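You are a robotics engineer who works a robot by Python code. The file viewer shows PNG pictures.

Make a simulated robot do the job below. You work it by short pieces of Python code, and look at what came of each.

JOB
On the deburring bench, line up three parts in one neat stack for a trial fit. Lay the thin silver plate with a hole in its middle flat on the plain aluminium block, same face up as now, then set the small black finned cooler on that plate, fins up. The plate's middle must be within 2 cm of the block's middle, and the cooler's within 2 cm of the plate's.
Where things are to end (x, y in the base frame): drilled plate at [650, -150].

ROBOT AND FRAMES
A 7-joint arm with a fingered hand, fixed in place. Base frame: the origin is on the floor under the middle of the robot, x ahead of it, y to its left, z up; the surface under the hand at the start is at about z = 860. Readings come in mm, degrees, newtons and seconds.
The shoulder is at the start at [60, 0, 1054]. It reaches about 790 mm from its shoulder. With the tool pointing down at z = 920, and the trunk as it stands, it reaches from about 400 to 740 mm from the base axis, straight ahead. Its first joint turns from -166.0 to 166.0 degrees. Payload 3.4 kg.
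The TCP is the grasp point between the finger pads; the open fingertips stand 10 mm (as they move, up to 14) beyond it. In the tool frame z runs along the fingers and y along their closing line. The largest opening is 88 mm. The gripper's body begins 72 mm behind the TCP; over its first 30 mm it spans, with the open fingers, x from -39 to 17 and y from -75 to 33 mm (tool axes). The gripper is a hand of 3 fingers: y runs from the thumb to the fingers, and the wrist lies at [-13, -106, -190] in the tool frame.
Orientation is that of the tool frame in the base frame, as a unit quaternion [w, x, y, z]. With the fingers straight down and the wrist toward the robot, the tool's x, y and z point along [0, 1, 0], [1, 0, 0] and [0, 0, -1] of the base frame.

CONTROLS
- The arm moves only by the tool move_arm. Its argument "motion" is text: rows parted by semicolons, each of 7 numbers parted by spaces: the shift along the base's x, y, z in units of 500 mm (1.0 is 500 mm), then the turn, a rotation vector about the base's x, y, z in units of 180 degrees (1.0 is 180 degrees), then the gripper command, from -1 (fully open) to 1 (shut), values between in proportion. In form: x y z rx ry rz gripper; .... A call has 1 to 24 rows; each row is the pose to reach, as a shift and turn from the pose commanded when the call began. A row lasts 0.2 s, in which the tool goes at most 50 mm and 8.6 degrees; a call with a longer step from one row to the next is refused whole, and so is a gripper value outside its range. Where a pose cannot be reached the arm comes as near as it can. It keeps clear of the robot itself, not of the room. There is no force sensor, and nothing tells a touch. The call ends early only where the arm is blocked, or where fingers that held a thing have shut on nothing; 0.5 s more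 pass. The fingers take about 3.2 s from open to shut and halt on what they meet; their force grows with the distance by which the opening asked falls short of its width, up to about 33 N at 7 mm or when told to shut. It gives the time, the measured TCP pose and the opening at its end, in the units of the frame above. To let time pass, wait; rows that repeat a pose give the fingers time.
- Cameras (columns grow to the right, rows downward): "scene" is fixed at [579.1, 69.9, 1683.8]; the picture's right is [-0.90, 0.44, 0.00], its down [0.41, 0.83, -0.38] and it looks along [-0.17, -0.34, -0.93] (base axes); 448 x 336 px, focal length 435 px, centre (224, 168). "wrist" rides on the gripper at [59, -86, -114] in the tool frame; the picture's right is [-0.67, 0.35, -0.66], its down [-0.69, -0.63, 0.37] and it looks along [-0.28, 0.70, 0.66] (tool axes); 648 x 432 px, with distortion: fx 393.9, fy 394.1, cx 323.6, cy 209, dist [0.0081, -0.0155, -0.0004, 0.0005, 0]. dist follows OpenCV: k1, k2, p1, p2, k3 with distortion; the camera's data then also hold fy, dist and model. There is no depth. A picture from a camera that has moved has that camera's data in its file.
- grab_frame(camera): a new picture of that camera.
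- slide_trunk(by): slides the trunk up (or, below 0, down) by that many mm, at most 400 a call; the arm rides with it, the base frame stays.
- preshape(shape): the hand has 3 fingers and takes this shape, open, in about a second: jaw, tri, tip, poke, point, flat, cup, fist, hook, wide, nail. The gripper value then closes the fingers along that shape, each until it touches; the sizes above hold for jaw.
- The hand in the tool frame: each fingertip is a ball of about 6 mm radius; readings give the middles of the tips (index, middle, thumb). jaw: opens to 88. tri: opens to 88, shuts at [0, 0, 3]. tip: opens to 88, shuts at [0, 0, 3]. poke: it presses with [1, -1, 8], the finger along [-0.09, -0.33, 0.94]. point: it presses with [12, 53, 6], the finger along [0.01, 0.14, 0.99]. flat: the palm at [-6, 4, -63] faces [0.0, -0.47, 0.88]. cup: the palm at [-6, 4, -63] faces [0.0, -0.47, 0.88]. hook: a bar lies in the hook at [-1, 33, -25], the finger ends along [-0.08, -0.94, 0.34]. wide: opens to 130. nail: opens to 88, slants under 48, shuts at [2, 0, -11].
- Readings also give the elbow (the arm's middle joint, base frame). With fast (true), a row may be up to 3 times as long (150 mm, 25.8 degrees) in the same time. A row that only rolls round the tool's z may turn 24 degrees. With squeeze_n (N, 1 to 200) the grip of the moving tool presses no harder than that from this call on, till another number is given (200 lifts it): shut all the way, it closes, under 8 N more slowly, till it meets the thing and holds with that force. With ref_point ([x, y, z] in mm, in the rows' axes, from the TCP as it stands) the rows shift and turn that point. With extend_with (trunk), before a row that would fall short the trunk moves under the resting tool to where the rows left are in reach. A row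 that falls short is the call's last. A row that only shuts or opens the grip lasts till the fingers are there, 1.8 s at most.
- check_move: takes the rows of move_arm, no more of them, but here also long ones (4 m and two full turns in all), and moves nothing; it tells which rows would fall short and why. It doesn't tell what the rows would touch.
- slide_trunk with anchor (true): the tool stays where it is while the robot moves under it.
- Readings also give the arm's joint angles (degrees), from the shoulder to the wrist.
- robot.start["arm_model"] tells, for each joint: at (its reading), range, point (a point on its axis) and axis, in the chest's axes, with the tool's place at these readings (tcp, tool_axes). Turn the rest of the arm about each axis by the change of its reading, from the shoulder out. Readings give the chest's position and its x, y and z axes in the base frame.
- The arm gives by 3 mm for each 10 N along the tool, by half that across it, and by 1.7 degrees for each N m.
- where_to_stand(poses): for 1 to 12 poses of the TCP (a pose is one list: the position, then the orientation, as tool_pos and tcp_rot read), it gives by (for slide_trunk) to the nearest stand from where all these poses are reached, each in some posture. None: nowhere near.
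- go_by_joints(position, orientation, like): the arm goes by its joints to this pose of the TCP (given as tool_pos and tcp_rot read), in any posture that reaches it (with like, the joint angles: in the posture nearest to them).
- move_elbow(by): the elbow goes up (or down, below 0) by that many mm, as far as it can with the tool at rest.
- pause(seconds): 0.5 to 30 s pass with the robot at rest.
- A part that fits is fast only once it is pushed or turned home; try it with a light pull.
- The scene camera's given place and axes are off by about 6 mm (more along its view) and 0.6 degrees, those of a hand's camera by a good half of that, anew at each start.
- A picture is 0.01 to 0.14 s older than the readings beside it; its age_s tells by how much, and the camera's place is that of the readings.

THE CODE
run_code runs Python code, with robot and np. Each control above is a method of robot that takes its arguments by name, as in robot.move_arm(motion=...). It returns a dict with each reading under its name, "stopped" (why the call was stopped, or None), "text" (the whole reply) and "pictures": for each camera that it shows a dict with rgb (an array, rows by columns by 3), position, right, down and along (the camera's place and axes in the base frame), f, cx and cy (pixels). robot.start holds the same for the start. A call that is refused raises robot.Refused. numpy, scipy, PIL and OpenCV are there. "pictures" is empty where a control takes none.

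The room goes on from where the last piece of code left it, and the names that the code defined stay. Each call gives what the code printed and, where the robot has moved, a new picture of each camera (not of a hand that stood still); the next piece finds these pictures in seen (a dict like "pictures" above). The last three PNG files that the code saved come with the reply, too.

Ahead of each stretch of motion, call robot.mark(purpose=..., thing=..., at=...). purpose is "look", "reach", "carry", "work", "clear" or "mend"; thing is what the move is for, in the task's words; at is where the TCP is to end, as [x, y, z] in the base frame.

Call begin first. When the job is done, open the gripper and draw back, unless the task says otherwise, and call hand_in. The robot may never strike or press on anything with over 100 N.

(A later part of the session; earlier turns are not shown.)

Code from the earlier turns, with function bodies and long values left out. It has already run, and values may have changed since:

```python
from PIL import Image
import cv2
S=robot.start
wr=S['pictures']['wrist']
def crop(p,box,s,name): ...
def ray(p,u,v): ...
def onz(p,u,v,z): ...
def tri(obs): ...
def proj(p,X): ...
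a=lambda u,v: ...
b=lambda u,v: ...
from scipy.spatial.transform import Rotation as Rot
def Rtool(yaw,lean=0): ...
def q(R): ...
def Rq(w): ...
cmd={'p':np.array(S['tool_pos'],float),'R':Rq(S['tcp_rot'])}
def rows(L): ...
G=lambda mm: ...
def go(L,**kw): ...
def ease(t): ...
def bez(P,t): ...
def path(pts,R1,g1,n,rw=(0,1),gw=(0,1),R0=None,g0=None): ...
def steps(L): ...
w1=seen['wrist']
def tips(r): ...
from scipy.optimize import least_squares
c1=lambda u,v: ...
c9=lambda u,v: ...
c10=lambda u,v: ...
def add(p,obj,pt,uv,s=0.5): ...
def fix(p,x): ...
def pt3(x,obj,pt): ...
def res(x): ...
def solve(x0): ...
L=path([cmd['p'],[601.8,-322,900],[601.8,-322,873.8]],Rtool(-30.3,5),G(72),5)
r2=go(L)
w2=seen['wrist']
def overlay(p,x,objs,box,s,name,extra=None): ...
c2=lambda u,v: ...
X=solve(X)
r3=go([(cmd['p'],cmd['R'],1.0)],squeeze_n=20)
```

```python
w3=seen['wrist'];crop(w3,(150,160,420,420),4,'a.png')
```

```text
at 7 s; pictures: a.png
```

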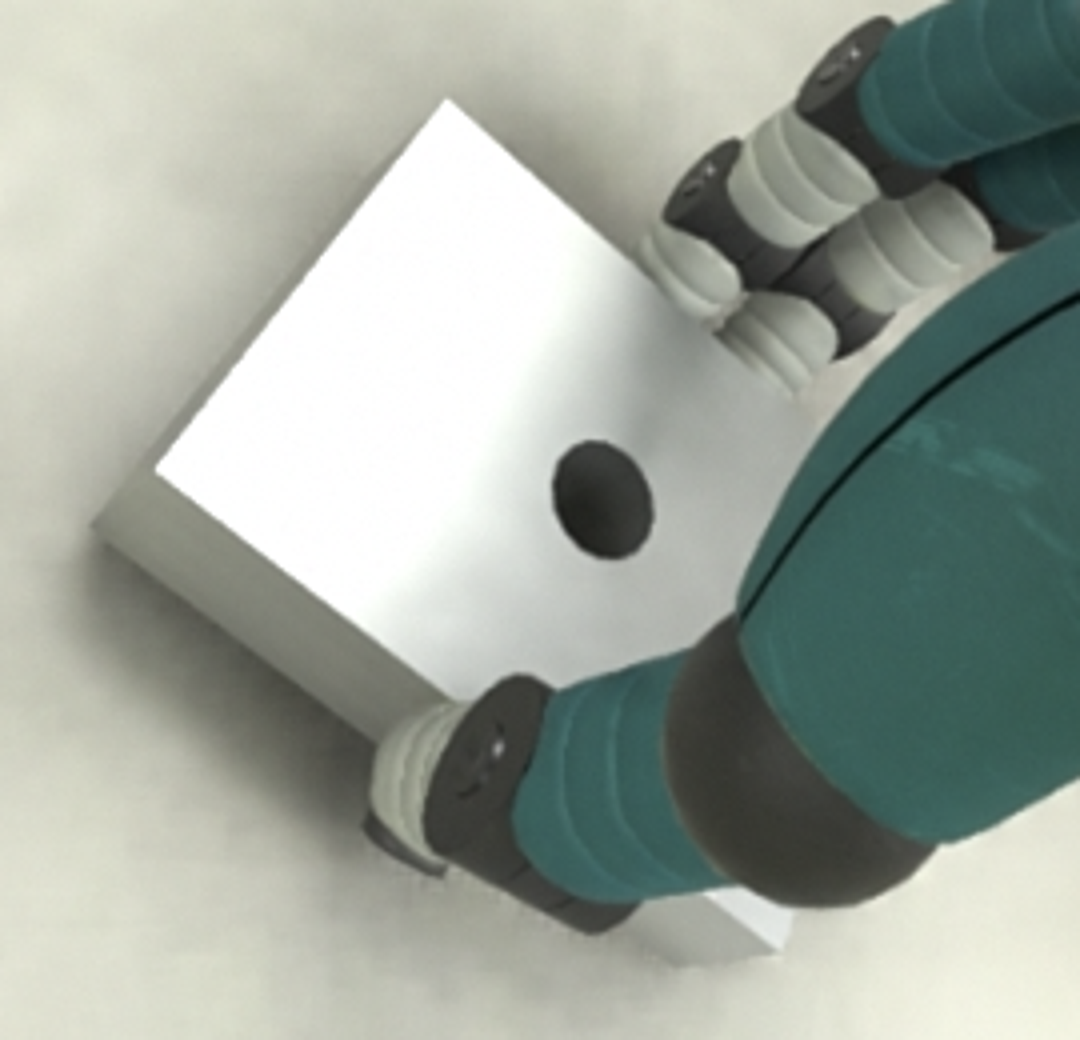

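```python
def fitpose(p,dims,obs,c0,an0):
    pf=fix(p,X)
    def f(y):
        R=Rot.from_euler('xyz',y[3:],degrees=True)
        return np.concatenate([proj(pf,y[:3]+R.apply([pt[0]*dims[0]/2,pt[1]*dims[1]/2,pt[2]*dims[2]]))[0]-uv for pt,uv in obs])
    s=least_squares(f,[*c0,0,0,an0]);print('pose',s.x,'res',s.fun);return s.x
y=fitpose(w3,X[16:19],[(pt,c2(*uv)) for pt,uv in [((0,0,1),(602,499)),((1,1,1),(155,469)),((1,-1,1),(447,97)),((-1,1,1),(779,951)),((1,1,0),(89,524)),((-1,1,0),(680,967))]],[600,-322,860],60)
Rg=Rq(r3['tcp_rot']); off=Rg.inv().apply(y[:3]-np.array(r3['tool_pos']));print('plate bottom centre in tool',off)
dyaw=X[21]-y[5]
Rp=Rot.from_euler('z',dyaw,degrees=True)*Rg
Tp=np.array([X[19],X[20],X[12]+X[24]])-Rp.apply(off);print(dyaw,Tp)
assert abs(y[3])<3 and abs(y[4])<3
p0=cmd['p']
L=path([p0,p0+[0,0,75],Tp+[-4,-15,55],Tp+[0,0,18]],Rp,1.0,13,rw=(0.12,0.92))
print(steps(L)); ck=robot.check_move(motion=rows(L))['text'];print(ck)
assert 'every row' in ck
robot.mark(purpose='carry',thing='thin silver plate with a hole',at=[round(float(v),1) for v in Tp])
r4=go(L)
```

```text
pose [ 598.3 -320.7  859.5    0.2   -0.5   59.6] res [ 0.   0.1  0.   0.3 -0.6  0.1  0.1  0.4  0.2 -0.7  0.  -0.2]
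plate bottom centre in tool [ 0.1 -2.8 13.4]
-52.03250061580569 [ 648.8 -150.9  900.3]
(np.float64(24.652631996250772), np.float64(6.251572365029372))
every row is in reach
fingertips at the last pose, as now bent (base frame): [[658.0, -177.0, 916.0], [644.0, -178.0, 915.0], [645.0, -121.0, 916.0]]
time: 10.0
tool_pos: [649.7, -151.8, 916.4]
tcp_rot: [-0.002, 0.997, 0.065, 0.04]
finger_gap: 40.4
shape: jaw
fingertips: [[5.3, 25.1, 2.8], [-8.7, 25.5, 3.3], [-0.4, -32.6, 3.0]]
joint angles: [-14.9, 69.1, -54.8, 45.9, 16.8, 63.0, 73.1]
elbow: [308.6, 38.4, 1127.4]
joints allow a turn about the tool's z of: [10.0, -130.0]
trunk travel left (down, up): [-527.0, 63.0]
chest position: [0.3, -0.0, 1053.6]
chest axes: [[1.0, 0.0, -0.0003], [0.0, 1.0, -0.0005], [0.0003, 0.0005, 1.0]]
at 10 s; pictures: scene, wrist
```

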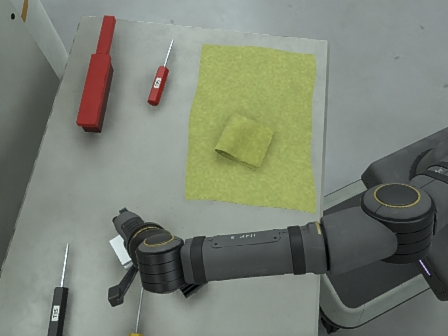

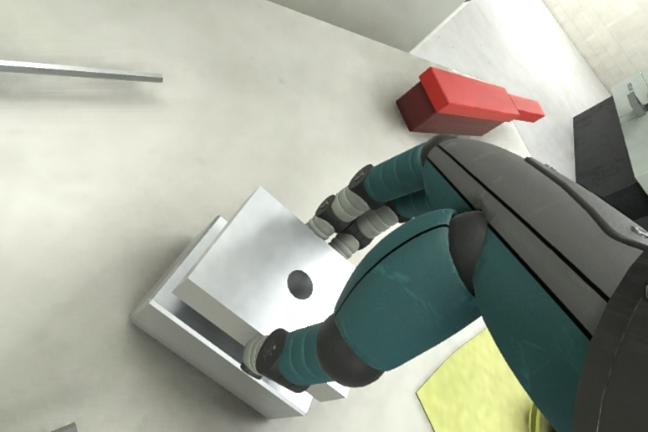

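```python
w4=seen['wrist'];overlay(w4,X,['bl'],(110,170,380,430),4,'a.png')
```

```text
at 10 s; pictures: a.png
```

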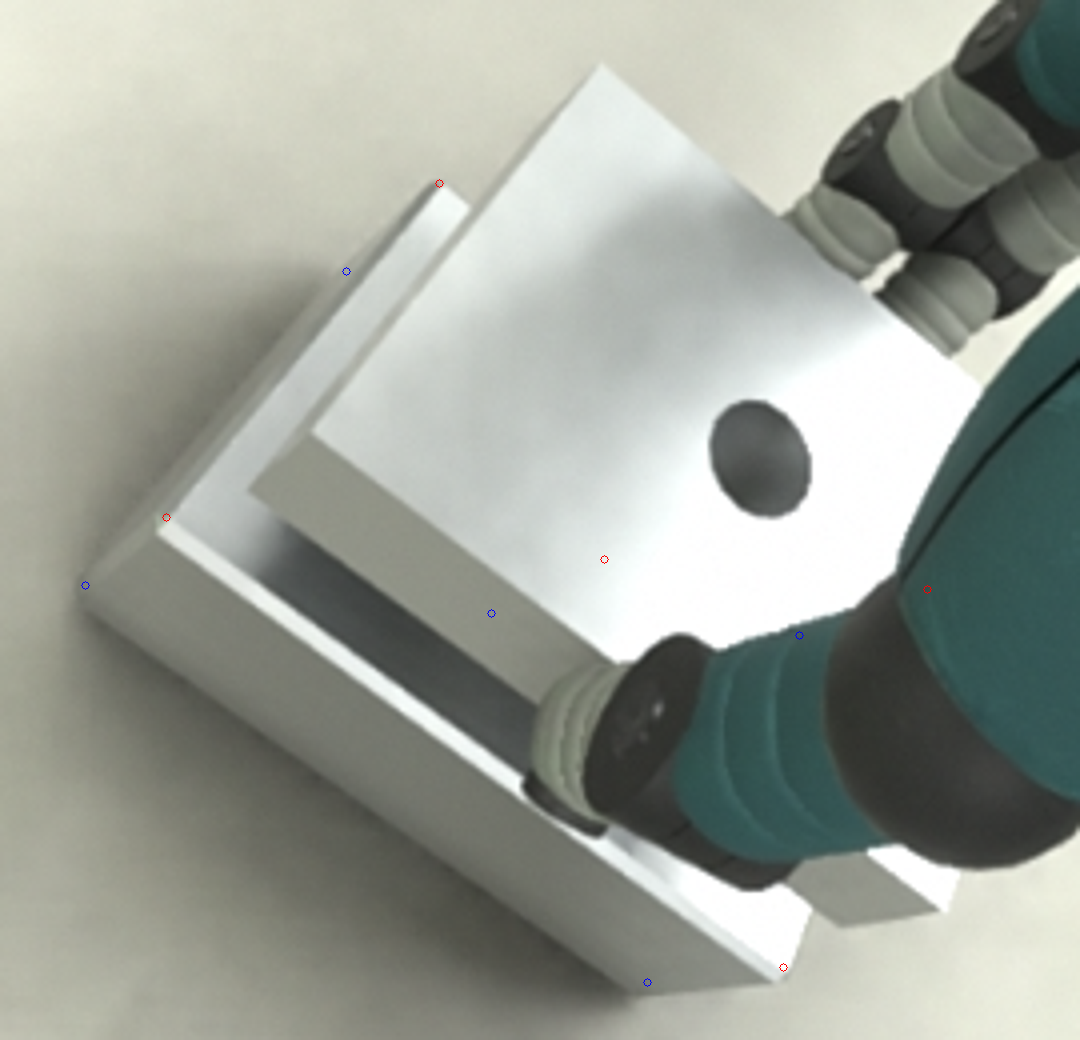

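```python
c4=lambda u,v:(110+u/4,170+v/4)
for pt,uv in [((1,1,1),(160,524)),((1,-1,1),(440,181)),((-1,1,1),(785,982)),((1,1,0),(74,595)),((-1,1,0),(636,998))]: add(w4,'bl',pt,c4(*uv),1.0)
X=solve(X)
y=fitpose(w4,X[16:19],[(pt,c4(*uv)) for pt,uv in [((0,0,1),(760,459)),((1,1,1),(313,430)),((1,-1,1),(602,63)),((-1,1,1),(944,911)),((1,1,0),(248,490)),((-1,1,0),(842,927))]],[650,-148,900],8)
d=np.array([X[19],X[20],X[12]+X[24]])-y[:3];print('needed',d,X[21]-y[5])
Tp=np.array(r4['tool_pos'])+d;print(Tp,cmd['p'])
assert np.linalg.norm(d[:2])<5 and -20<d[2]<-10 and abs(y[3])<3 and abs(y[4])<3
robot.mark(purpose='carry',thing='thin silver plate with a hole',at=[round(float(v),1) for v in Tp])
Te=Tp+[0,0,-0.3]
L=[(np.array([Te[0],Te[1],Te[2]+h]),cmd['R'],1.0) for h in (11,5.5,2,0)]
r5=go(L)
```

```text
cams [-0.6   0.13 -4.48 -0.32  0.08  0.09  0.41 -1.35 -2.08 -0.15  0.4  -0.14] cost 18.138356209868988 131
table 859.6092050332926 1.4080521032306375
pl [ 602.3 -322.3   59.8   70.    49.9   14.9] [0.6 0.6 0.2 0.4 0.4 0.5]
bl [ 650.2 -147.3    7.4   78.3   48.2   28.2] [0.6 0.6 0.3 0.5 0.5 0.7]
co [589.1 -60.2  10.9  48.5  59.1  23.5] [1.  0.9 0.7 1.2 0.7 1.3]
[ 0.4  0.1 -0.1  0.5  0.3 -0.1  3.3 -0.4  0.1  0.5  0.4  0.  -1.2  0.7
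  0.4  0.6 -0.7 -0.4 -0.5  1.1 -0.3 -0.3  0.1  0.4  0.2  0.2  0.5 -0.3
  0.  -0.   0.7  0.3 -0.5  1.2 -0.2 -0.8 -0.4 -0.   0.  -0.4  0.7 -1.1
  0.   0.4 -0.5 -0.6 -1.3  0.5 -0.2 -0.7 -0.1 -0.5  0.2  0.7 -1.2  0.8
 -0.8  0.1  0.5  0.3  0.9 -0.4  0.1  0.2 -0.4  1.2  0.1  0.5  0.4  0.5
 -0.5 -0.3 -0.7 -0.2  0.4 -0.5  0.8 -0.9 -0.1 -0.3  0.2  0.   0.3 -0.
  0.2 -0.1  0.2  0.7  0.7  0.   0.3 -0.1 -0.6 -0.3  0.   0.  -0.  -0.5
  0.9 -0.2 -0.1 -0.2 -0.  -0.1 -0.4  0.3 -0.4 -0.3 -0.2  0.  -0.2  0.8
 -0.4 -0.2  0.4 -0.2  1.6 -0.6 -0.1  0.  -0.6 -0.8  0.2  0.2  0.2 -0.6
 -0.6 -0.6  1.6 -0.6 -0.1]
pose [ 651.9 -149.1  903.4    0.7    0.6    7.4] res [ 0.1  0.3  0.1  0.5 -0.6 -0.1 -0.2  0.   0.2 -0.9  0.3  0.2]
needed [ -1.7   1.8 -15.6] -0.049443899227073373
[ 648.  -150.   900.8] [ 648.8 -150.9  918.3]
time: 11.0
tool_pos: [648.3, -151.8, 903.3]
tcp_rot: [-0.002, 0.997, 0.065, 0.04]
finger_gap: 40.4
shape: jaw
fingertips: [[5.3, 25.1, 2.8], [-8.7, 25.5, 3.3], [-0.4, -32.6, 3.0]]
joint angles: [-15.7, 69.9, -54.4, 48.0, 16.8, 60.8, 73.8]
elbow: [310.2, 42.2, 1124.5]
joints allow a turn about the tool's z of: [10.0, -130.0]
trunk travel left (down, up): [-527.0, 63.0]
chest position: [-0.1, -0.0, 1053.7]
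chest axes: [[1.0, 0.0, 0.0], [0.0, 1.0, -0.0005], [0.0, 0.0005, 1.0]]
at 11 s; pictures: scene, wrist
```

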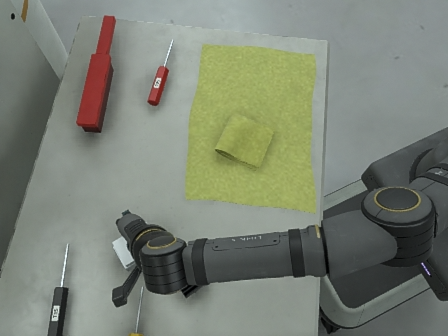

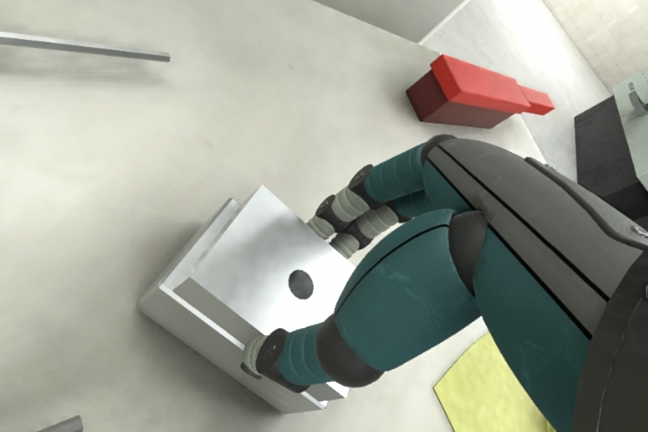

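```python
w5=seen['wrist'];overlay(w5,X,['bl'],(110,170,380,430),4,'a.png')
print(w5['position']-w4['position'])
```

```text
[ -2.6   0.  -13.7]
at 11 s; pictures: a.png
```

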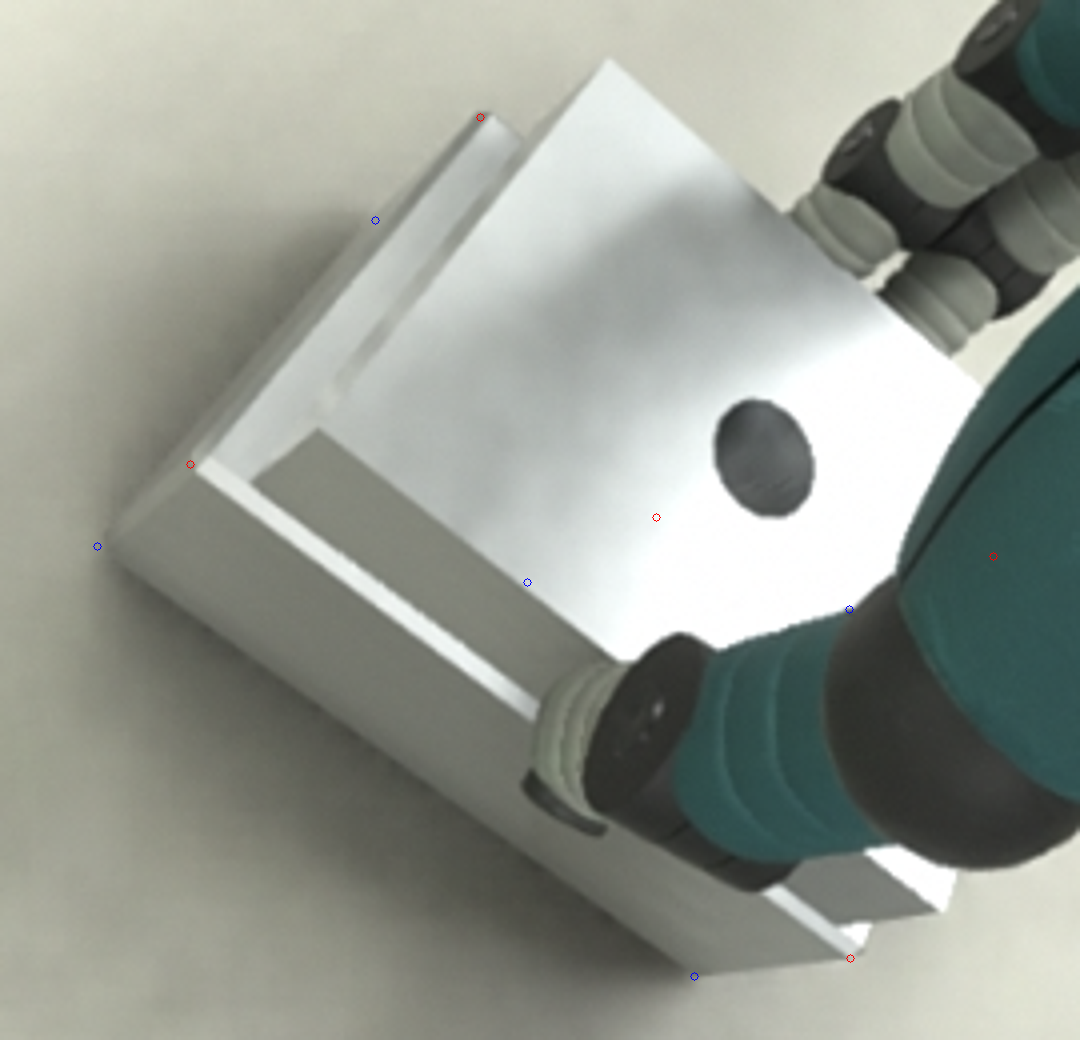

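```python
p0=cmd['p'].copy()
Tc=np.array([589,-60.5,925.])
Lopen=[(p0,cmd['R'],G(80))]
L=path([p0,p0+[0,0,62],[594,-68,962],Tc],Rtool(-79.1,0),G(80),10,rw=(0.35,1),g0=G(80))
ck=robot.check_move(motion=rows(Lopen+L))['text'];print(ck,steps(L)); assert 'every row' in ck
robot.mark(purpose='clear',thing='thin silver plate with a hole',at=[648,-150,935])
r6=go(Lopen)
assert r6['finger_gap']>68
robot.mark(purpose='reach',thing='small black finned cooler',at=[589,-60.5,875])
r7=go(L)
```

```text
every row is in reach
fingertips at the last pose, as now bent (base frame): [[599.0, -86.0, 922.0], [585.0, -88.0, 922.0], [583.0, -31.0, 922.0]] (np.float64(19.08888701574936), np.float64(1.10955904641956))
time: 12.7
tool_pos: [648.0, -151.1, 899.9]
tcp_rot: [-0.002, 0.997, 0.065, 0.04]
finger_gap: 81.8
shape: jaw
fingertips: [[4.5, 46.5, 2.8], [-10.7, 46.1, 3.0], [0.7, -48.2, 1.6]]
joint angles: [-15.7, 70.1, -54.3, 48.0, 16.8, 60.7, 73.9]
elbow: [311.5, 42.5, 1125.0]
joints allow a turn about the tool's z of: [10.0, -130.0]
trunk travel left (down, up): [-527.0, 63.0]
chest position: [-0.2, 0.8, 1053.9]
chest axes: [[1.0, 0.0, -0.0002], [0.0, 1.0, -0.0005], [0.0002, 0.0005, 1.0]]
time: 15.1
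tool_pos: [589.3, -61.9, 926.5]
tcp_rot: [-0.001, 0.996, 0.094, 0.002]
finger_gap: 81.5
shape: jaw
fingertips: [[4.5, 46.5, 2.8], [-10.7, 46.1, 3.0], [0.6, -46.9, 3.0]]
joint angles: [-38.0, 58.3, -59.2, 72.6, 12.6, 59.5, 73.8]
elbow: [259.5, 122.5, 1175.2]
joints allow a turn about the tool's z of: [40.0, -170.0]
trunk travel left (down, up): [-527.0, 63.0]
chest position: [0.2, 1.1, 1052.5]
chest axes: [[1.0, 0.0, -0.0001], [0.0, 1.0, -0.0008], [0.0001, 0.0008, 1.0]]
at 15 s; pictures: scene, wrist
```

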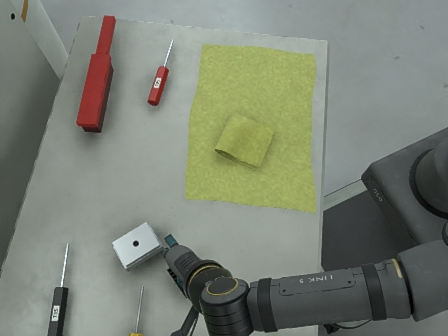

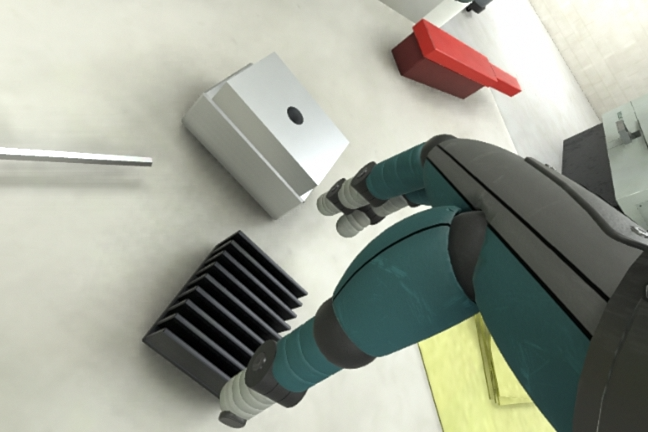

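```python
w7=seen['wrist'];s7=seen['scene']
g=dict(w7);g['rgb']=(255*(w7['rgb']/255.)**0.6).astype(np.uint8)
overlay(g,X,['co'],(125,215,325,415),5,'a.png')
overlay(w7,X,['bl'],(165,35,365,235),5,'b.png')
```

```text
at 15 s; pictures: a.png, b.png
```

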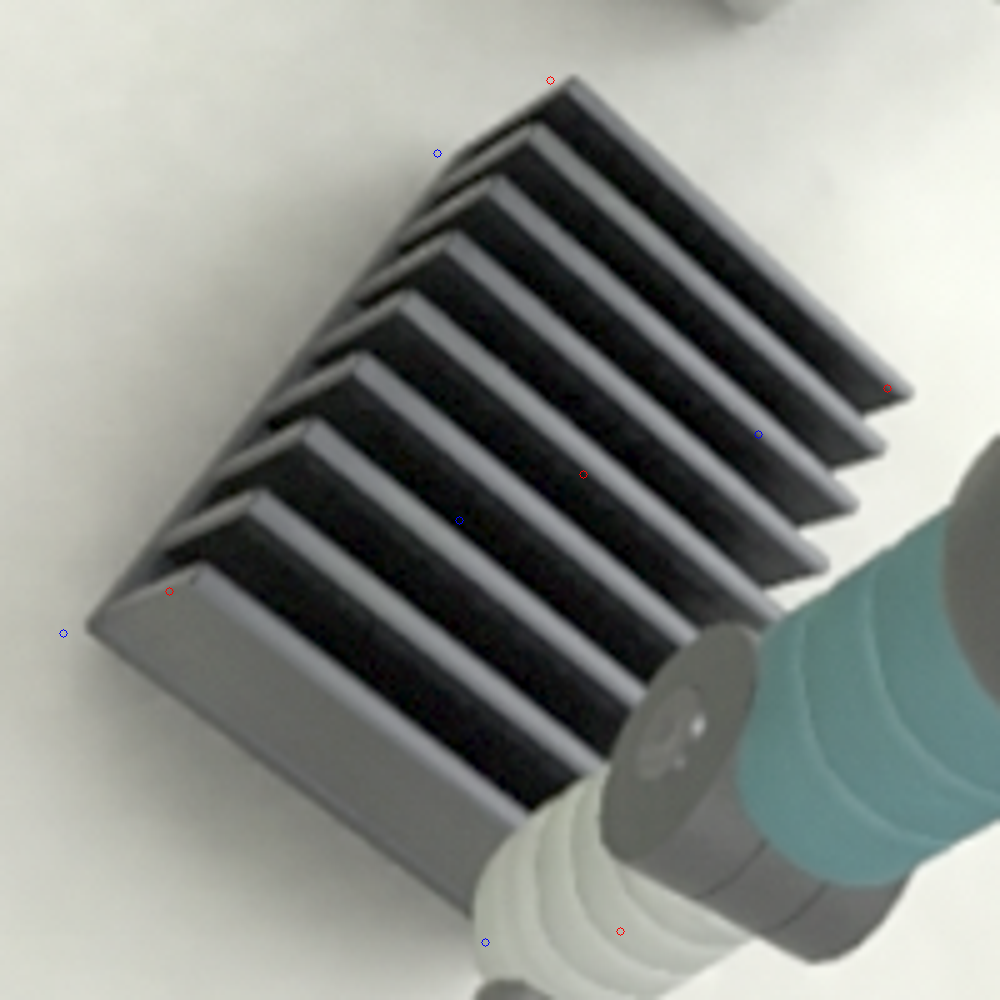

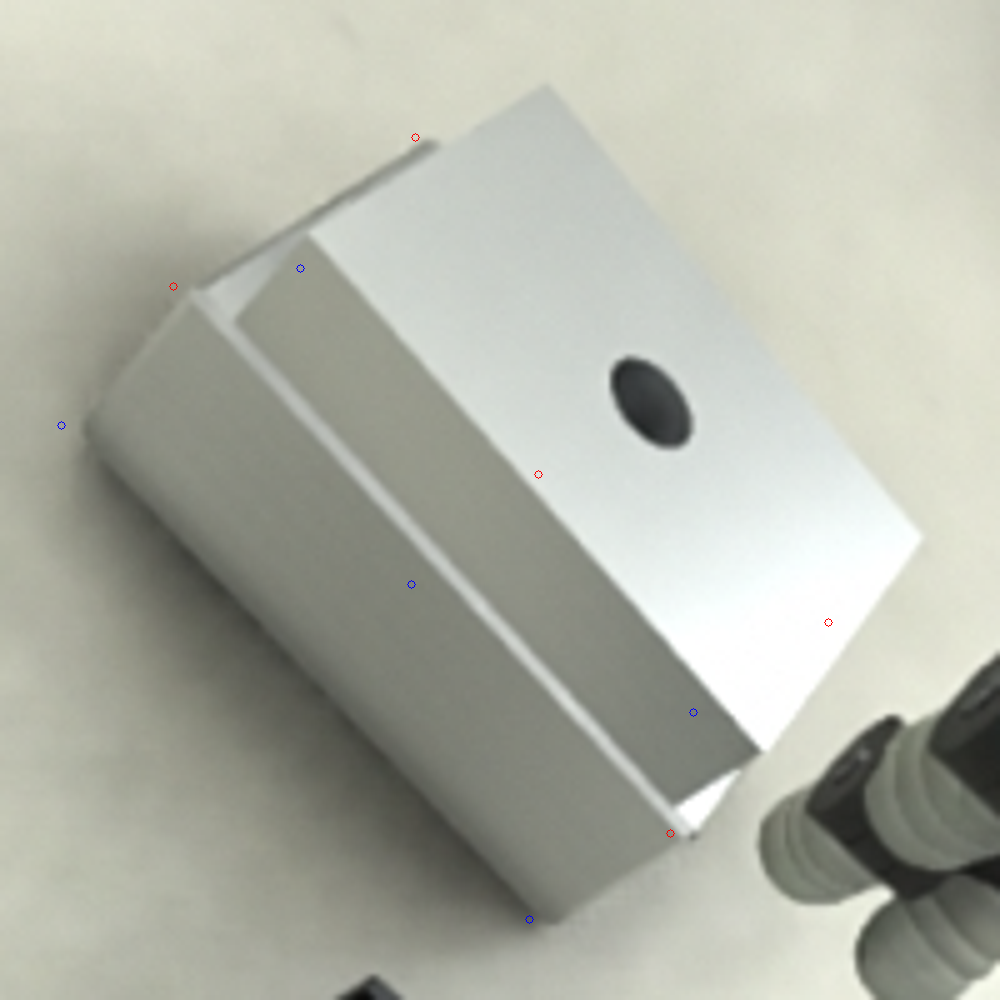

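```python
ca=lambda u,v:(125+u/5,215+v/5); cb=lambda u,v:(165+u/5,35+v/5)
for pt,uv in [((1,-1,1),(574,74)),((-1,-1,1),(917,391)),((1,1,1),(191,578)),((1,1,0),(85,627))]: add(w7,'co',pt,ca(*uv),1.0)
for pt,uv in [((1,1,1),(192,288)),((1,-1,1),(434,138)),((-1,1,1),(692,838)),((1,1,0),(80,432)),((-1,1,0),(548,930))]: add(w7,'bl',pt,cb(*uv),1.0)
X=solve(X)
yp=fitpose(w7,X[16:19],[(pt,cb(*uv)) for pt,uv in [((0,0,1),(651,402)),((1,1,1),(308,232)),((1,-1,1),(548,84)),((-1,-1,1),(923,537)),((-1,1,1),(763,751)),((1,1,0),(234,319)),((-1,1,0),(673,808))]],[650,-148,890],8)
cc=X[25:27]; yaw=X[27]-90
assert np.linalg.norm(cc-[589,-60.5])<5
Rc=Rtool(yaw,0)
Tg=np.array([*cc,X[12]+15.5])+Rc.apply([1,1.5,0]);print(Tg)
robot.mark(purpose='reach',thing='small black finned cooler',at=[round(float(v),1) for v in Tg])
L=path([cmd['p'],Tg+[0,0,25],Tg],Rc,G(80),5)
r8=go(L);print(tips(r8))
```

```text
cams [ 0.62  0.86 -2.63 -0.2   0.02 -0.06  0.82 -0.8  -2.41 -0.11  0.39 -0.32] cost 35.618013465199766 149
table 860.4308204989437 1.396965897812442
pl [ 601.6 -322.4   59.9   69.9   49.8   14.8] [0.5 0.6 0.2 0.4 0.4 0.5]
bl [ 649.  -147.4    7.7   78.6   48.3   27.9] [0.6 0.6 0.3 0.5 0.5 0.6]
co [587.3 -61.2  10.6  49.1  59.1  24.3] [0.7 0.7 0.4 0.7 0.5 0.8]
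[ 0.5  0.  -0.2  0.6  0.3 -0.1  3.1 -0.3  0.1  0.4  0.4  0.1 -1.1  0.6
  0.4  0.7 -0.7 -0.5 -0.5  1.2 -0.1 -0.2  0.2  0.4  0.2  0.1  0.4 -0.4
 -0.3 -0.1  0.3  0.3 -0.8  1.1 -0.6 -0.9 -0.7 -0.2  0.1 -0.5  0.7 -0.8
  0.3  0.5 -0.6 -0.5 -1.5  1.  -0.2 -1.  -0.4 -0.1  0.3  0.5 -1.2  0.7
 -0.7  0.   0.4  0.5  1.1 -0.4  0.6 -0.5 -0.3  1.2  0.  -0.1  1.6  0.4
 -0.9 -0.6  0.6 -0.8  0.7 -0.8  1.  -1.2 -0.2  0.3  0.3  0.1  0.1 -0.3
 -0.  -0.3 -0.2  0.2  0.3  0.3 -0.1  0.1 -0.9  0.   0.2  0.3  0.3 -0.1
  1.1 -0.1  0.1 -0.1  0.2 -0.3 -0.2  0.5 -0.1 -0.4  1.2  0.3  0.9  0.8
  1.4 -0.   1.9 -0.3  3.6 -0.5 -0.2  0.6 -1.4 -0.   0.4  0.7 -0.6 -0.1
 -2.1  0.3 -2.5  0.1 -2.7 -0.  -2.1 -1.2 -1.9 -1.6  0.2  0.2 -0.4 -0.5
  0.  -0.1  0.4 -0.4 -0.7 -0.4  1.6 -1.3  0.1]
pose [ 647.7 -149.   891.1   -0.3    0.5    7. ] res [-0.2  0.4 -0.6  0.3 -0.1 -0.1 -0.1  0.3 -0.3  0.3  0.5 -0.7  0.9 -0.5]
[588.6 -62.5 875.9]
time: 16.5
tool_pos: [587.7, -64.4, 876.2]
tcp_rot: [-0.001, 0.996, 0.094, 0.002]
finger_gap: 81.5
shape: jaw
fingertips: [[4.5, 46.5, 2.8], [-10.7, 46.1, 3.0], [0.6, -46.9, 3.0]]
joint angles: [-37.3, 62.6, -56.6, 74.7, 14.0, 54.0, 76.0]
elbow: [266.5, 124.1, 1155.6]
joints allow a turn about the tool's z of: [40.0, -170.0]
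trunk travel left (down, up): [-527.0, 63.0]
chest position: [0.2, 1.1, 1052.5]
chest axes: [[1.0, 0.0, -0.0001], [0.0, 1.0, -0.0007], [0.0001, 0.0007, 1.0]]
[[ 600.8 -109.2  873.3]
 [ 585.8 -111.7  873.1]
 [ 579.5  -18.2  873.3]]
at 16 s; pictures: scene, wrist
```

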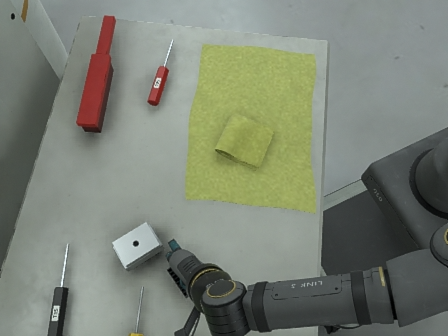

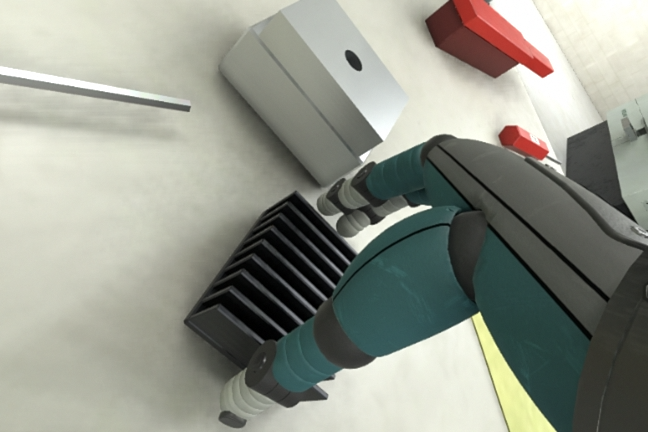

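```python
r9=go([(cmd['p'],cmd['R'],1.0)],squeeze_n=18)
w9=robot.grab_frame(camera='wrist')['pictures']['wrist']
def gam(p):
    g=dict(p);g['rgb']=(255*(p['rgb']/255.)**0.6).astype(np.uint8);return g
overlay(gam(w9),X,['co'],(150,160,420,420),4,'a.png')
```

```text
time: 18.9
tool_pos: [587.5, -65.6, 878.6]
tcp_rot: [-0.001, 0.996, 0.094, 0.002]
finger_gap: 57.3
shape: jaw
fingertips: [[5.2, 24.8, 2.2], [-10.4, 24.8, 3.4], [0.7, -42.8, 2.8]]
joint angles: [-37.3, 62.6, -56.7, 74.7, 14.0, 54.1, 76.0]
elbow: [266.5, 124.1, 1155.6]
joints allow a turn about the tool's z of: [40.0, -170.0]
trunk travel left (down, up): [-527.0, 63.0]
chest position: [0.1, 1.2, 1052.5]
chest axes: [[1.0, 0.0, 0.0], [0.0, 1.0, -0.0008], [0.0, 0.0008, 1.0]]
at 19 s; pictures: scene, wrist, a.png
```

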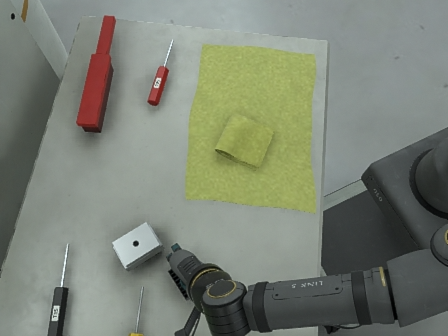

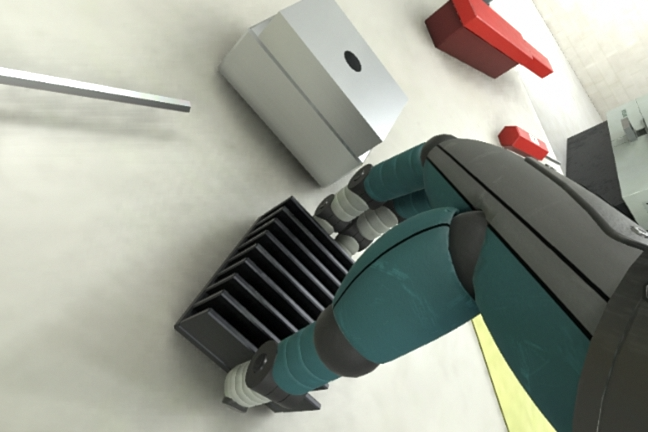

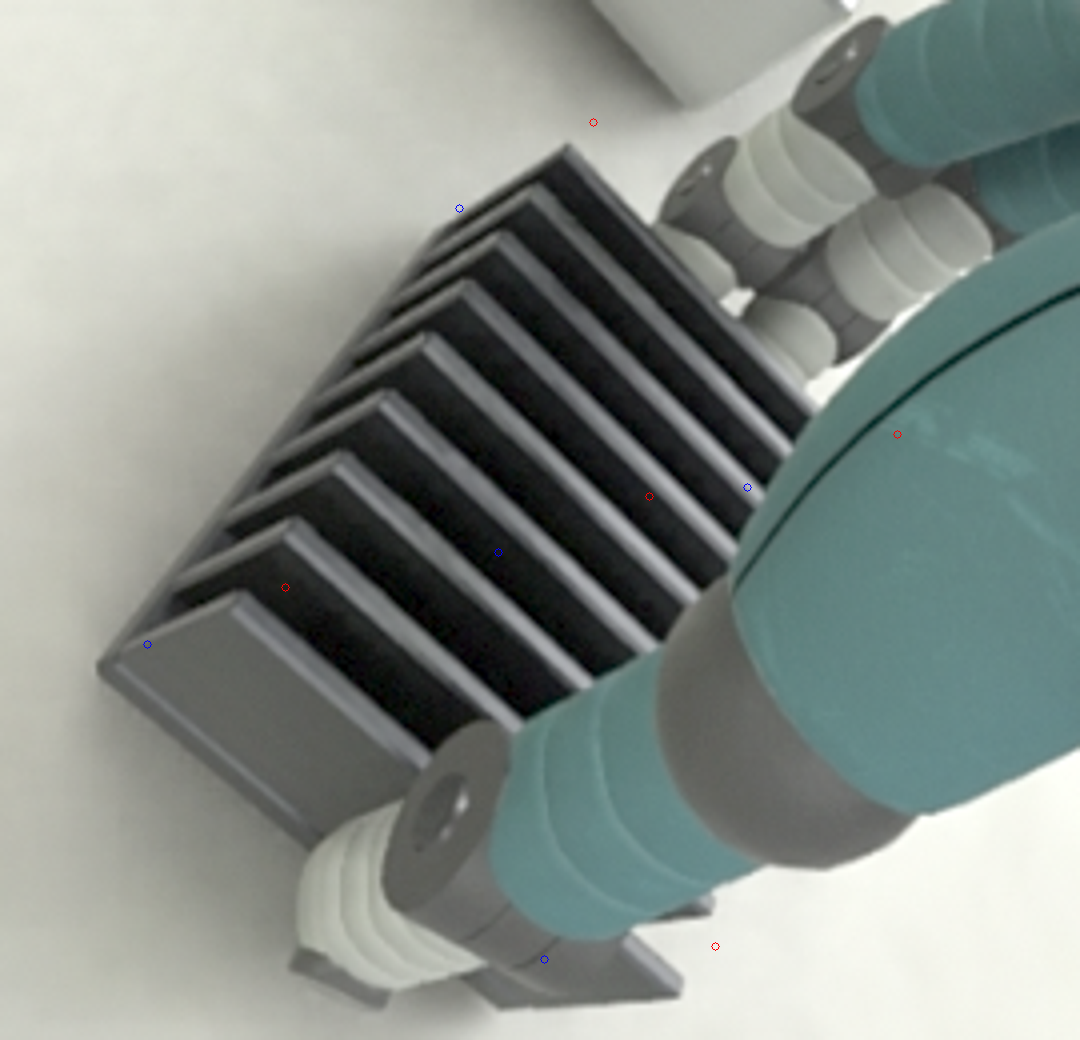

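```python
cobs=[((1,-1,1),(569,143)),((1,1,1),(232,603)),((1,1,0),(95,670)),((-1,1,1),(679,997)),((-1,1,0),(498,1009))]
yc=fitpose(w9,X[28:31],[(pt,c2(*uv)) for pt,uv in cobs],[587,-57,860],10)
# tool pose that goes with a wrist picture
M0=np.array([wr['right'],wr['down'],wr['along']]).T; R00=Rq(S['tcp_rot']).as_matrix()
Mc=R00.T@M0; tc=R00.T@(wr['position']-np.array(S['tool_pos']))
def toolof(p):
    R=Rot.from_matrix(np.array([p['right'],p['down'],p['along']]).T@Mc.T);return p['position']-R.apply(tc),R
for p in (w1,w2,w3,w4,w5,w7,w9): print(toolof(p)[0])
tp,tR=toolof(w9); offc=tR.inv().apply(yc[:3]-tp);print('cooler bottom centre in tool',offc)
dyaw=(7.3+90)-yc[5]
Rp=Rot.from_euler('z',dyaw,degrees=True)*cmd['R']
Tp=np.array([648.5,-148.3,0])-Rp.apply(offc);Tp[2]=cmd['p'][2]+43.3;print(dyaw,Tp)
p0=cmd['p'].copy()
L=path([p0,p0+[0,0,90],p0+[10,-15,85],Tp+[-3,4,42],Tp+[0,0,16]],Rp,1.0,16,rw=(0.08,0.97))
for p,R,g_ in L:
    C=np.array([p+R.apply(offc+[i*25,j*30,0]) for i in(-1,1) for j in(-1,1)]+[p+R.apply([0,35,10]),p+R.apply([0,-52,12])])
    Cl=Rot.from_euler('z',-7.4,degrees=True).apply(C-[649,-148,0]);dd=np.hypot(np.maximum(abs(Cl[:,0])-39,0),np.maximum(abs(Cl[:,1])-25,0))
    print(p,round(dd.min()),round(C[:,2].min()-904))
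print(steps(L));print(robot.check_move(motion=rows(L))['text'])
```

```text
pose [588.  -55.3 860.9   1.4   0.2   8.5] res [ 0.1  0.1  0.3  0.4 -0.6 -0.5 -0.4 -0.4  0.7  0.4]
[ 599.5 -323.4  936. ]
[ 600.7 -324.3  872.8]
[ 600.7 -324.2  872.7]
[ 650.2 -152.8  917.1]
[ 648.1 -152.8  903.3]
[588.8 -63.3 927.1]
[587.7 -64.9 877.6]
cooler bottom centre in tool [ 2.  -9.3 16.8]
88.76026918922543 [ 658.  -148.8  919.2]
[588.6 -62.6 888.4] 33 -32
[589.1 -63.2 902.4] 33 -18
[590.1 -64.6 916.2] 31 -5
[592.  -67.2 928.7] 29 8
[595.2 -71.3 939.1] 26 18
[599.8 -77.2 947. ] 21 26
[605.9 -84.9 952.3] 13 32
[613.3 -94.1 955.3] 2 35
[ 621.5 -104.3  956.3] 0 36
[ 630.1 -114.8  955.7] 0 35
[ 638.3 -124.8  953.7] 0 33
[ 645.5 -133.5  950.7] 0 30
[ 651.1 -140.3  947. ] 0 26
[ 655.  -145.   942.9] 0 22
[ 657.2 -147.7  938.9] 0 18
[ 658.  -148.8  935.2] 0 14
(np.float64(13.946846225190889), np.float64(7.767107913273277))
every row is in reach
fingertips at the last pose, as now bent (base frame): [[682.0, -141.0, 933.0], [685.0, -156.0, 933.0], [616.0, -157.0, 933.0]]
at 19 s; pictures: scene, wrist
```

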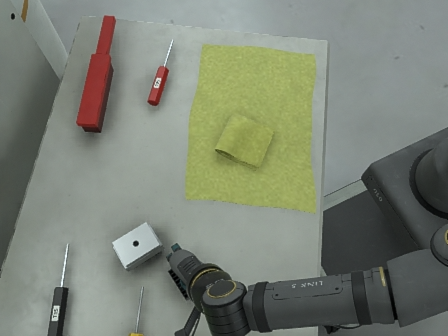

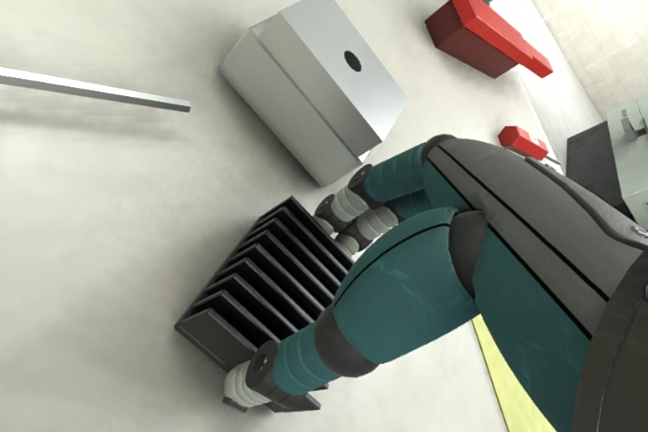

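```python
robot.mark(purpose='carry',thing='small black finned cooler',at=[round(float(v),1) for v in Tp])
r10=go(L)
w10=robot.grab_frame(camera='wrist')['pictures']['wrist']
overlay(gam(w10),X,['bl'],(110,160,380,430),4,'a.png');print(toolof(w10)[0])
```

```text
time: 22.7
tool_pos: [658.3, -151.5, 934.8]
tcp_rot: [0.001, 0.646, 0.763, -0.001]
finger_gap: 57.4
shape: jaw
fingertips: [[4.2, 25.0, 3.3], [-8.6, 24.9, 3.5], [-0.2, -44.5, 3.5]]
joint angles: [20.5, 50.4, 0.7, 58.4, 26.1, 41.1, -45.0]
elbow: [270.1, -77.8, 1192.5]
joints allow a turn about the tool's z of: [80.0, -20.0]
trunk travel left (down, up): [-527.0, 63.0]
chest position: [0.2, 0.8, 1052.4]
chest axes: [[1.0, 0.0, -0.0001], [0.0, 1.0, -0.0002], [0.0001, 0.0002, 1.0]]
[ 658.3 -152.3  936.6]
at 23 s; pictures: scene, wrist, a.png
```

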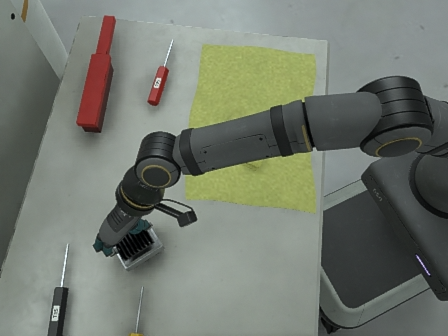

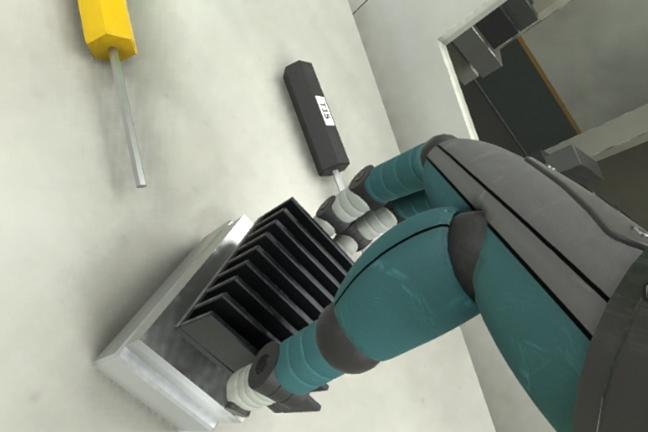

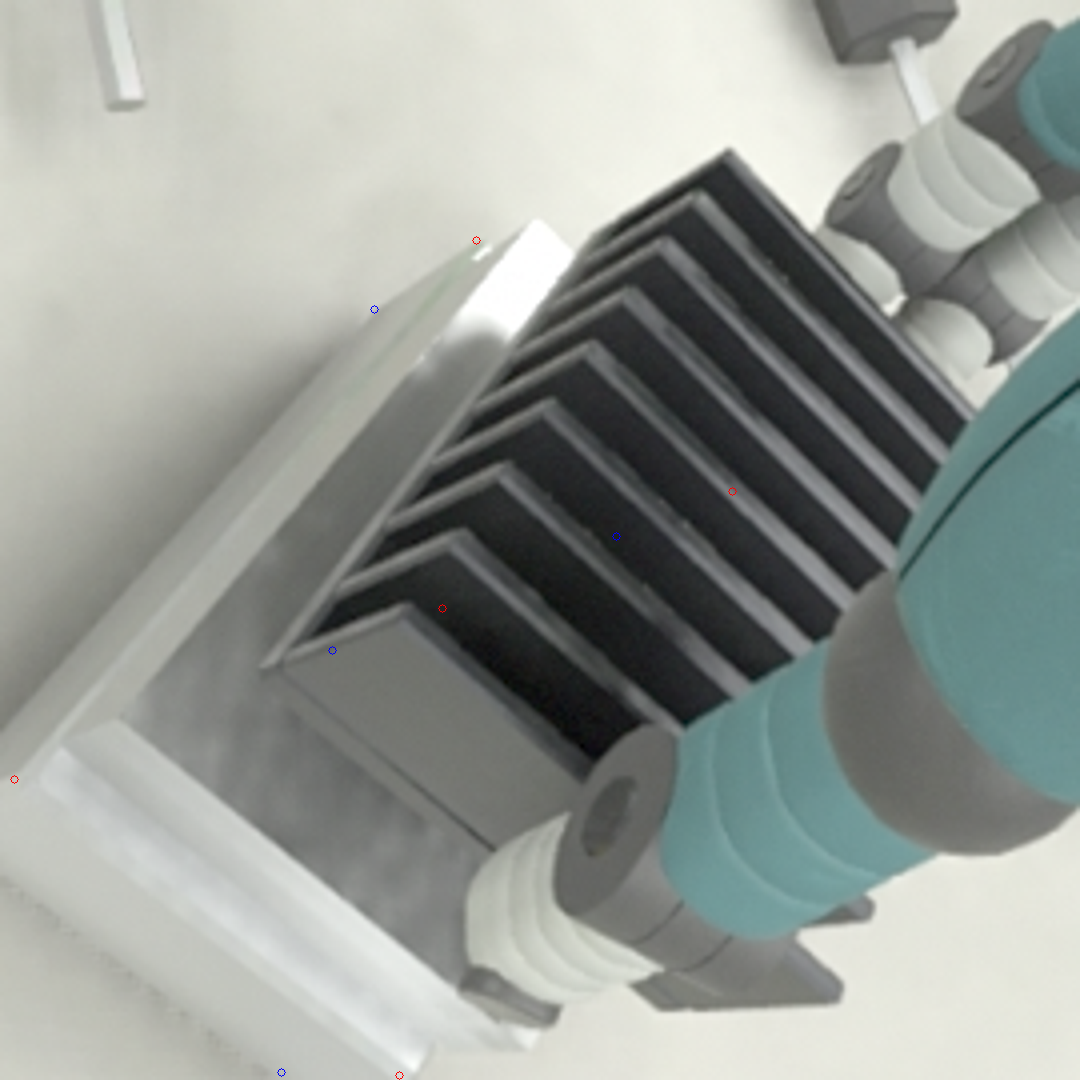

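```python
c5=lambda u,v:(110+u/4,160+v/4)
yp2=fitpose(w10,X[16:19],[(pt,c5(*uv)) for pt,uv in [((1,1,1),(538,217)),((-1,1,1),(120,718)),((-1,1,0),(62,746)),((-1,-1,1),(531,1048)),((-1,-1,0),(438,1048))]],[650,-148,890],8)
yc2=fitpose(w10,X[28:31],[(pt,c5(*uv)) for pt,uv in [((1,-1,1),(730,148)),((1,1,1),(399,612)),((1,1,0),(259,675)),((-1,1,1),(841,1001)),((-1,1,0),(659,1010))]],[650,-148,920],97)
print(yp2[:3]+[0,0,X[18]]-yc2[:3])
```

```text
pose [ 648.2 -148.2  891.5    2.2    0.8    7.8] res [-0.5  0.   0.8  0.6 -0.7 -1.2 -1.2  0.4  1.5  0.2]
pose [ 648.8 -152.3  919.4    1.5   -0.1   97.6] res [ 0.2  0.1  0.3  0.4 -0.6 -0.3 -0.5 -0.5  0.6  0.5]
[ -0.6   4.  -13.1]
at 23 s; pictures: none, as the robot has not moved
```

```python
p0=cmd['p'].copy();Te=p0+[-0.5,3.6,-15]
robot.mark(purpose='carry',thing='small black finned cooler',at=[round(float(v),1) for v in Te])
L=[(np.array([*(p0+(Te-p0)*k)[:2],Te[2]+h]),cmd['R'],1.0) for k,h in ((.6,10.5),(1,5.5),(1,2),(1,0))]
r11=go(L)
w11=robot.grab_frame(camera='wrist')['pictures']['wrist']
crop(gam(w11),(110,160,380,430),4,'a.png');print(toolof(w11)[0],Te)
```

```text
time: 23.7
tool_pos: [658.2, -145.6, 922.9]
tcp_rot: [0.002, 0.646, 0.763, 0.001]
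finger_gap: 57.0
shape: jaw
fingertips: [[4.5, 24.7, 3.7], [-8.6, 24.9, 3.5], [-0.2, -44.1, 2.7]]
joint angles: [20.3, 50.9, 1.2, 59.9, 26.4, 38.8, -45.5]
elbow: [272.2, -77.7, 1192.2]
joints allow a turn about the tool's z of: [90.0, -30.0]
trunk travel left (down, up): [-527.0, 63.0]
chest position: [-0.1, 0.9, 1052.5]
chest axes: [[1.0, 0.0, 0.0002], [0.0, 1.0, -0.0002], [-0.0002, 0.0002, 1.0]]
[ 658.3 -147.7  923.1] [ 657.5 -145.2  920.2]
at 24 s; pictures: scene, wrist, a.png
```

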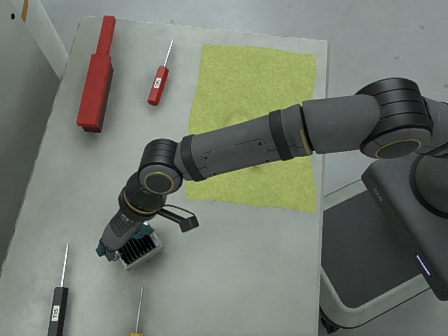

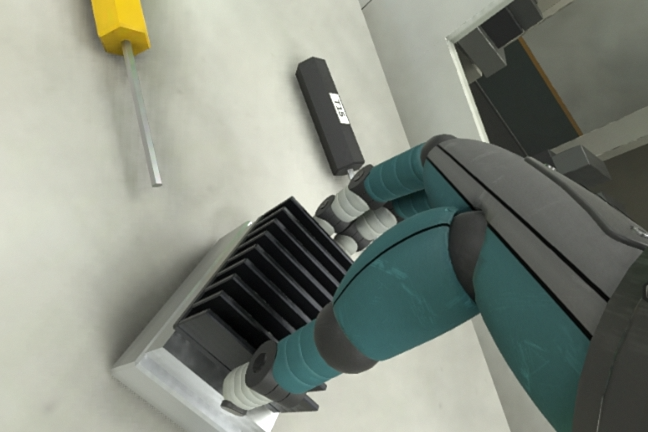

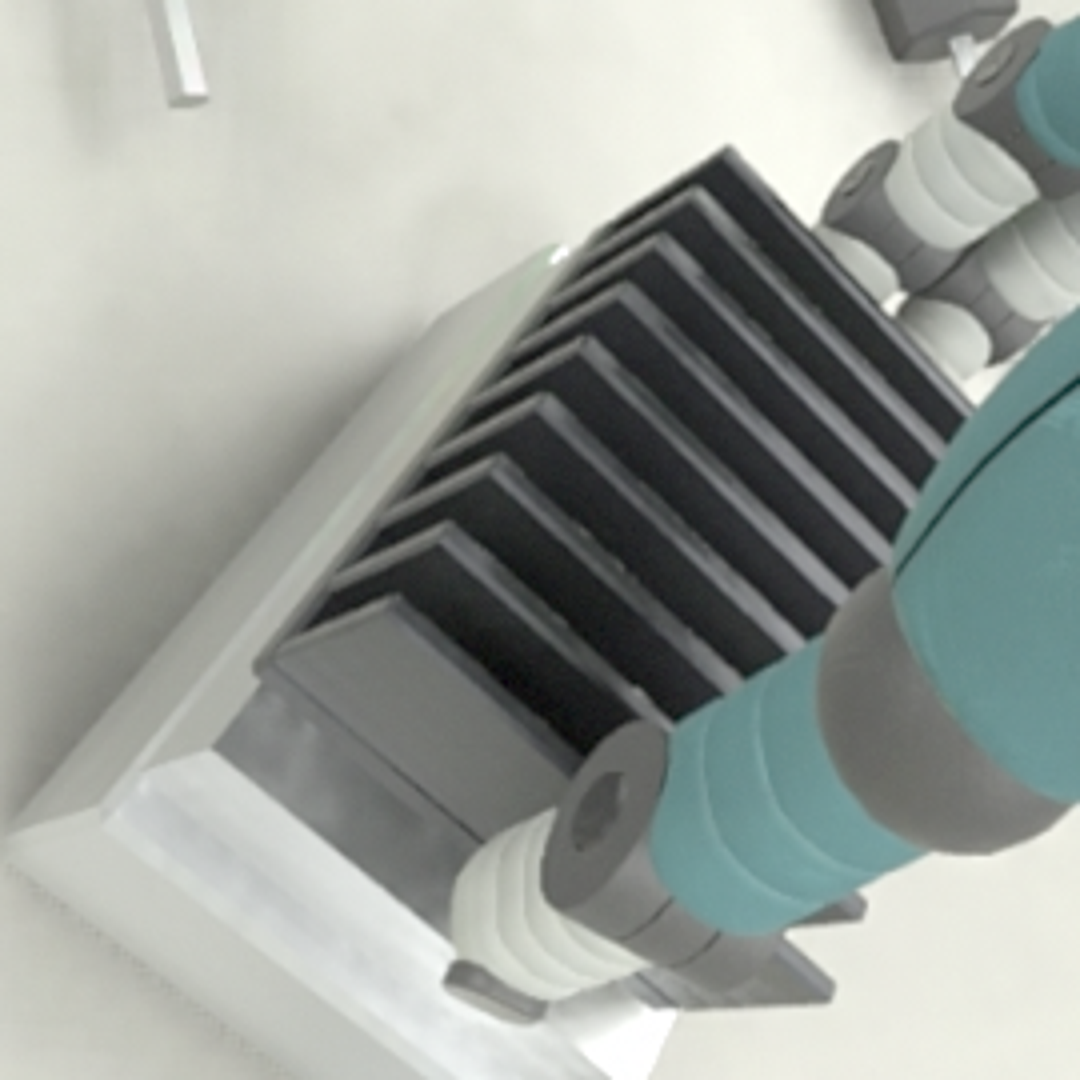

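```python
yc3=fitpose(w11,X[28:31],[(pt,c5(*uv)) for pt,uv in [((1,-1,1),(729,145)),((1,1,1),(389,602)),((1,1,0),(251,668)),((-1,1,1),(831,1000)),((-1,1,0),(651,1009))]],[650,-148,905],97)
pf=fix(w11,X)
Rpl=Rot.from_euler('z',7.5,degrees=True)
for z in (904,905,906,907):
    c=onz(pf,*c5(213,750),z);print(z,c,c-Rpl.apply([-35,25,0]))
yb=fitpose(w11,[78.6,48.3,29.5],[(pt,c5(*uv)) for pt,uv in [((1,1,1),(556,243)),((-1,1,1),(102,822)),((-1,1,0),(2,842)),((1,1,0),(438,316)),((-1,-1,1),(530,1160))][:4]],[650,-148,860],8)
print(toolof(w11)[1].as_euler('xyz',degrees=True),toolof(w10)[1].as_euler('xyz',degrees=True))
```

```text
pose [ 648.7 -147.1  905.9    1.1    0.2   96.8] res [ 0.1  0.1  0.2  0.5 -0.5 -0.6 -0.3 -0.5  0.6  0.5]
904 [ 610.8 -129.5  904. ] [ 648.8 -149.7  904. ]
905 [ 610.5 -129.3  905. ] [ 648.4 -149.5  905. ]
906 [ 610.1 -129.1  906. ] [ 648.1 -149.3  906. ]
907 [ 609.8 -128.9  907. ] [ 647.7 -149.2  907. ]
pose [ 649.9 -148.5  856.6    0.5   -1.5    8.2] res [-0.1  0.3  0.  -0.2 -0.   0.3  0.1 -0.4]
[179.9   0.1  99.4] [-179.8    0.1   99.4]
at 24 s; pictures: none, as the robot has not moved
```

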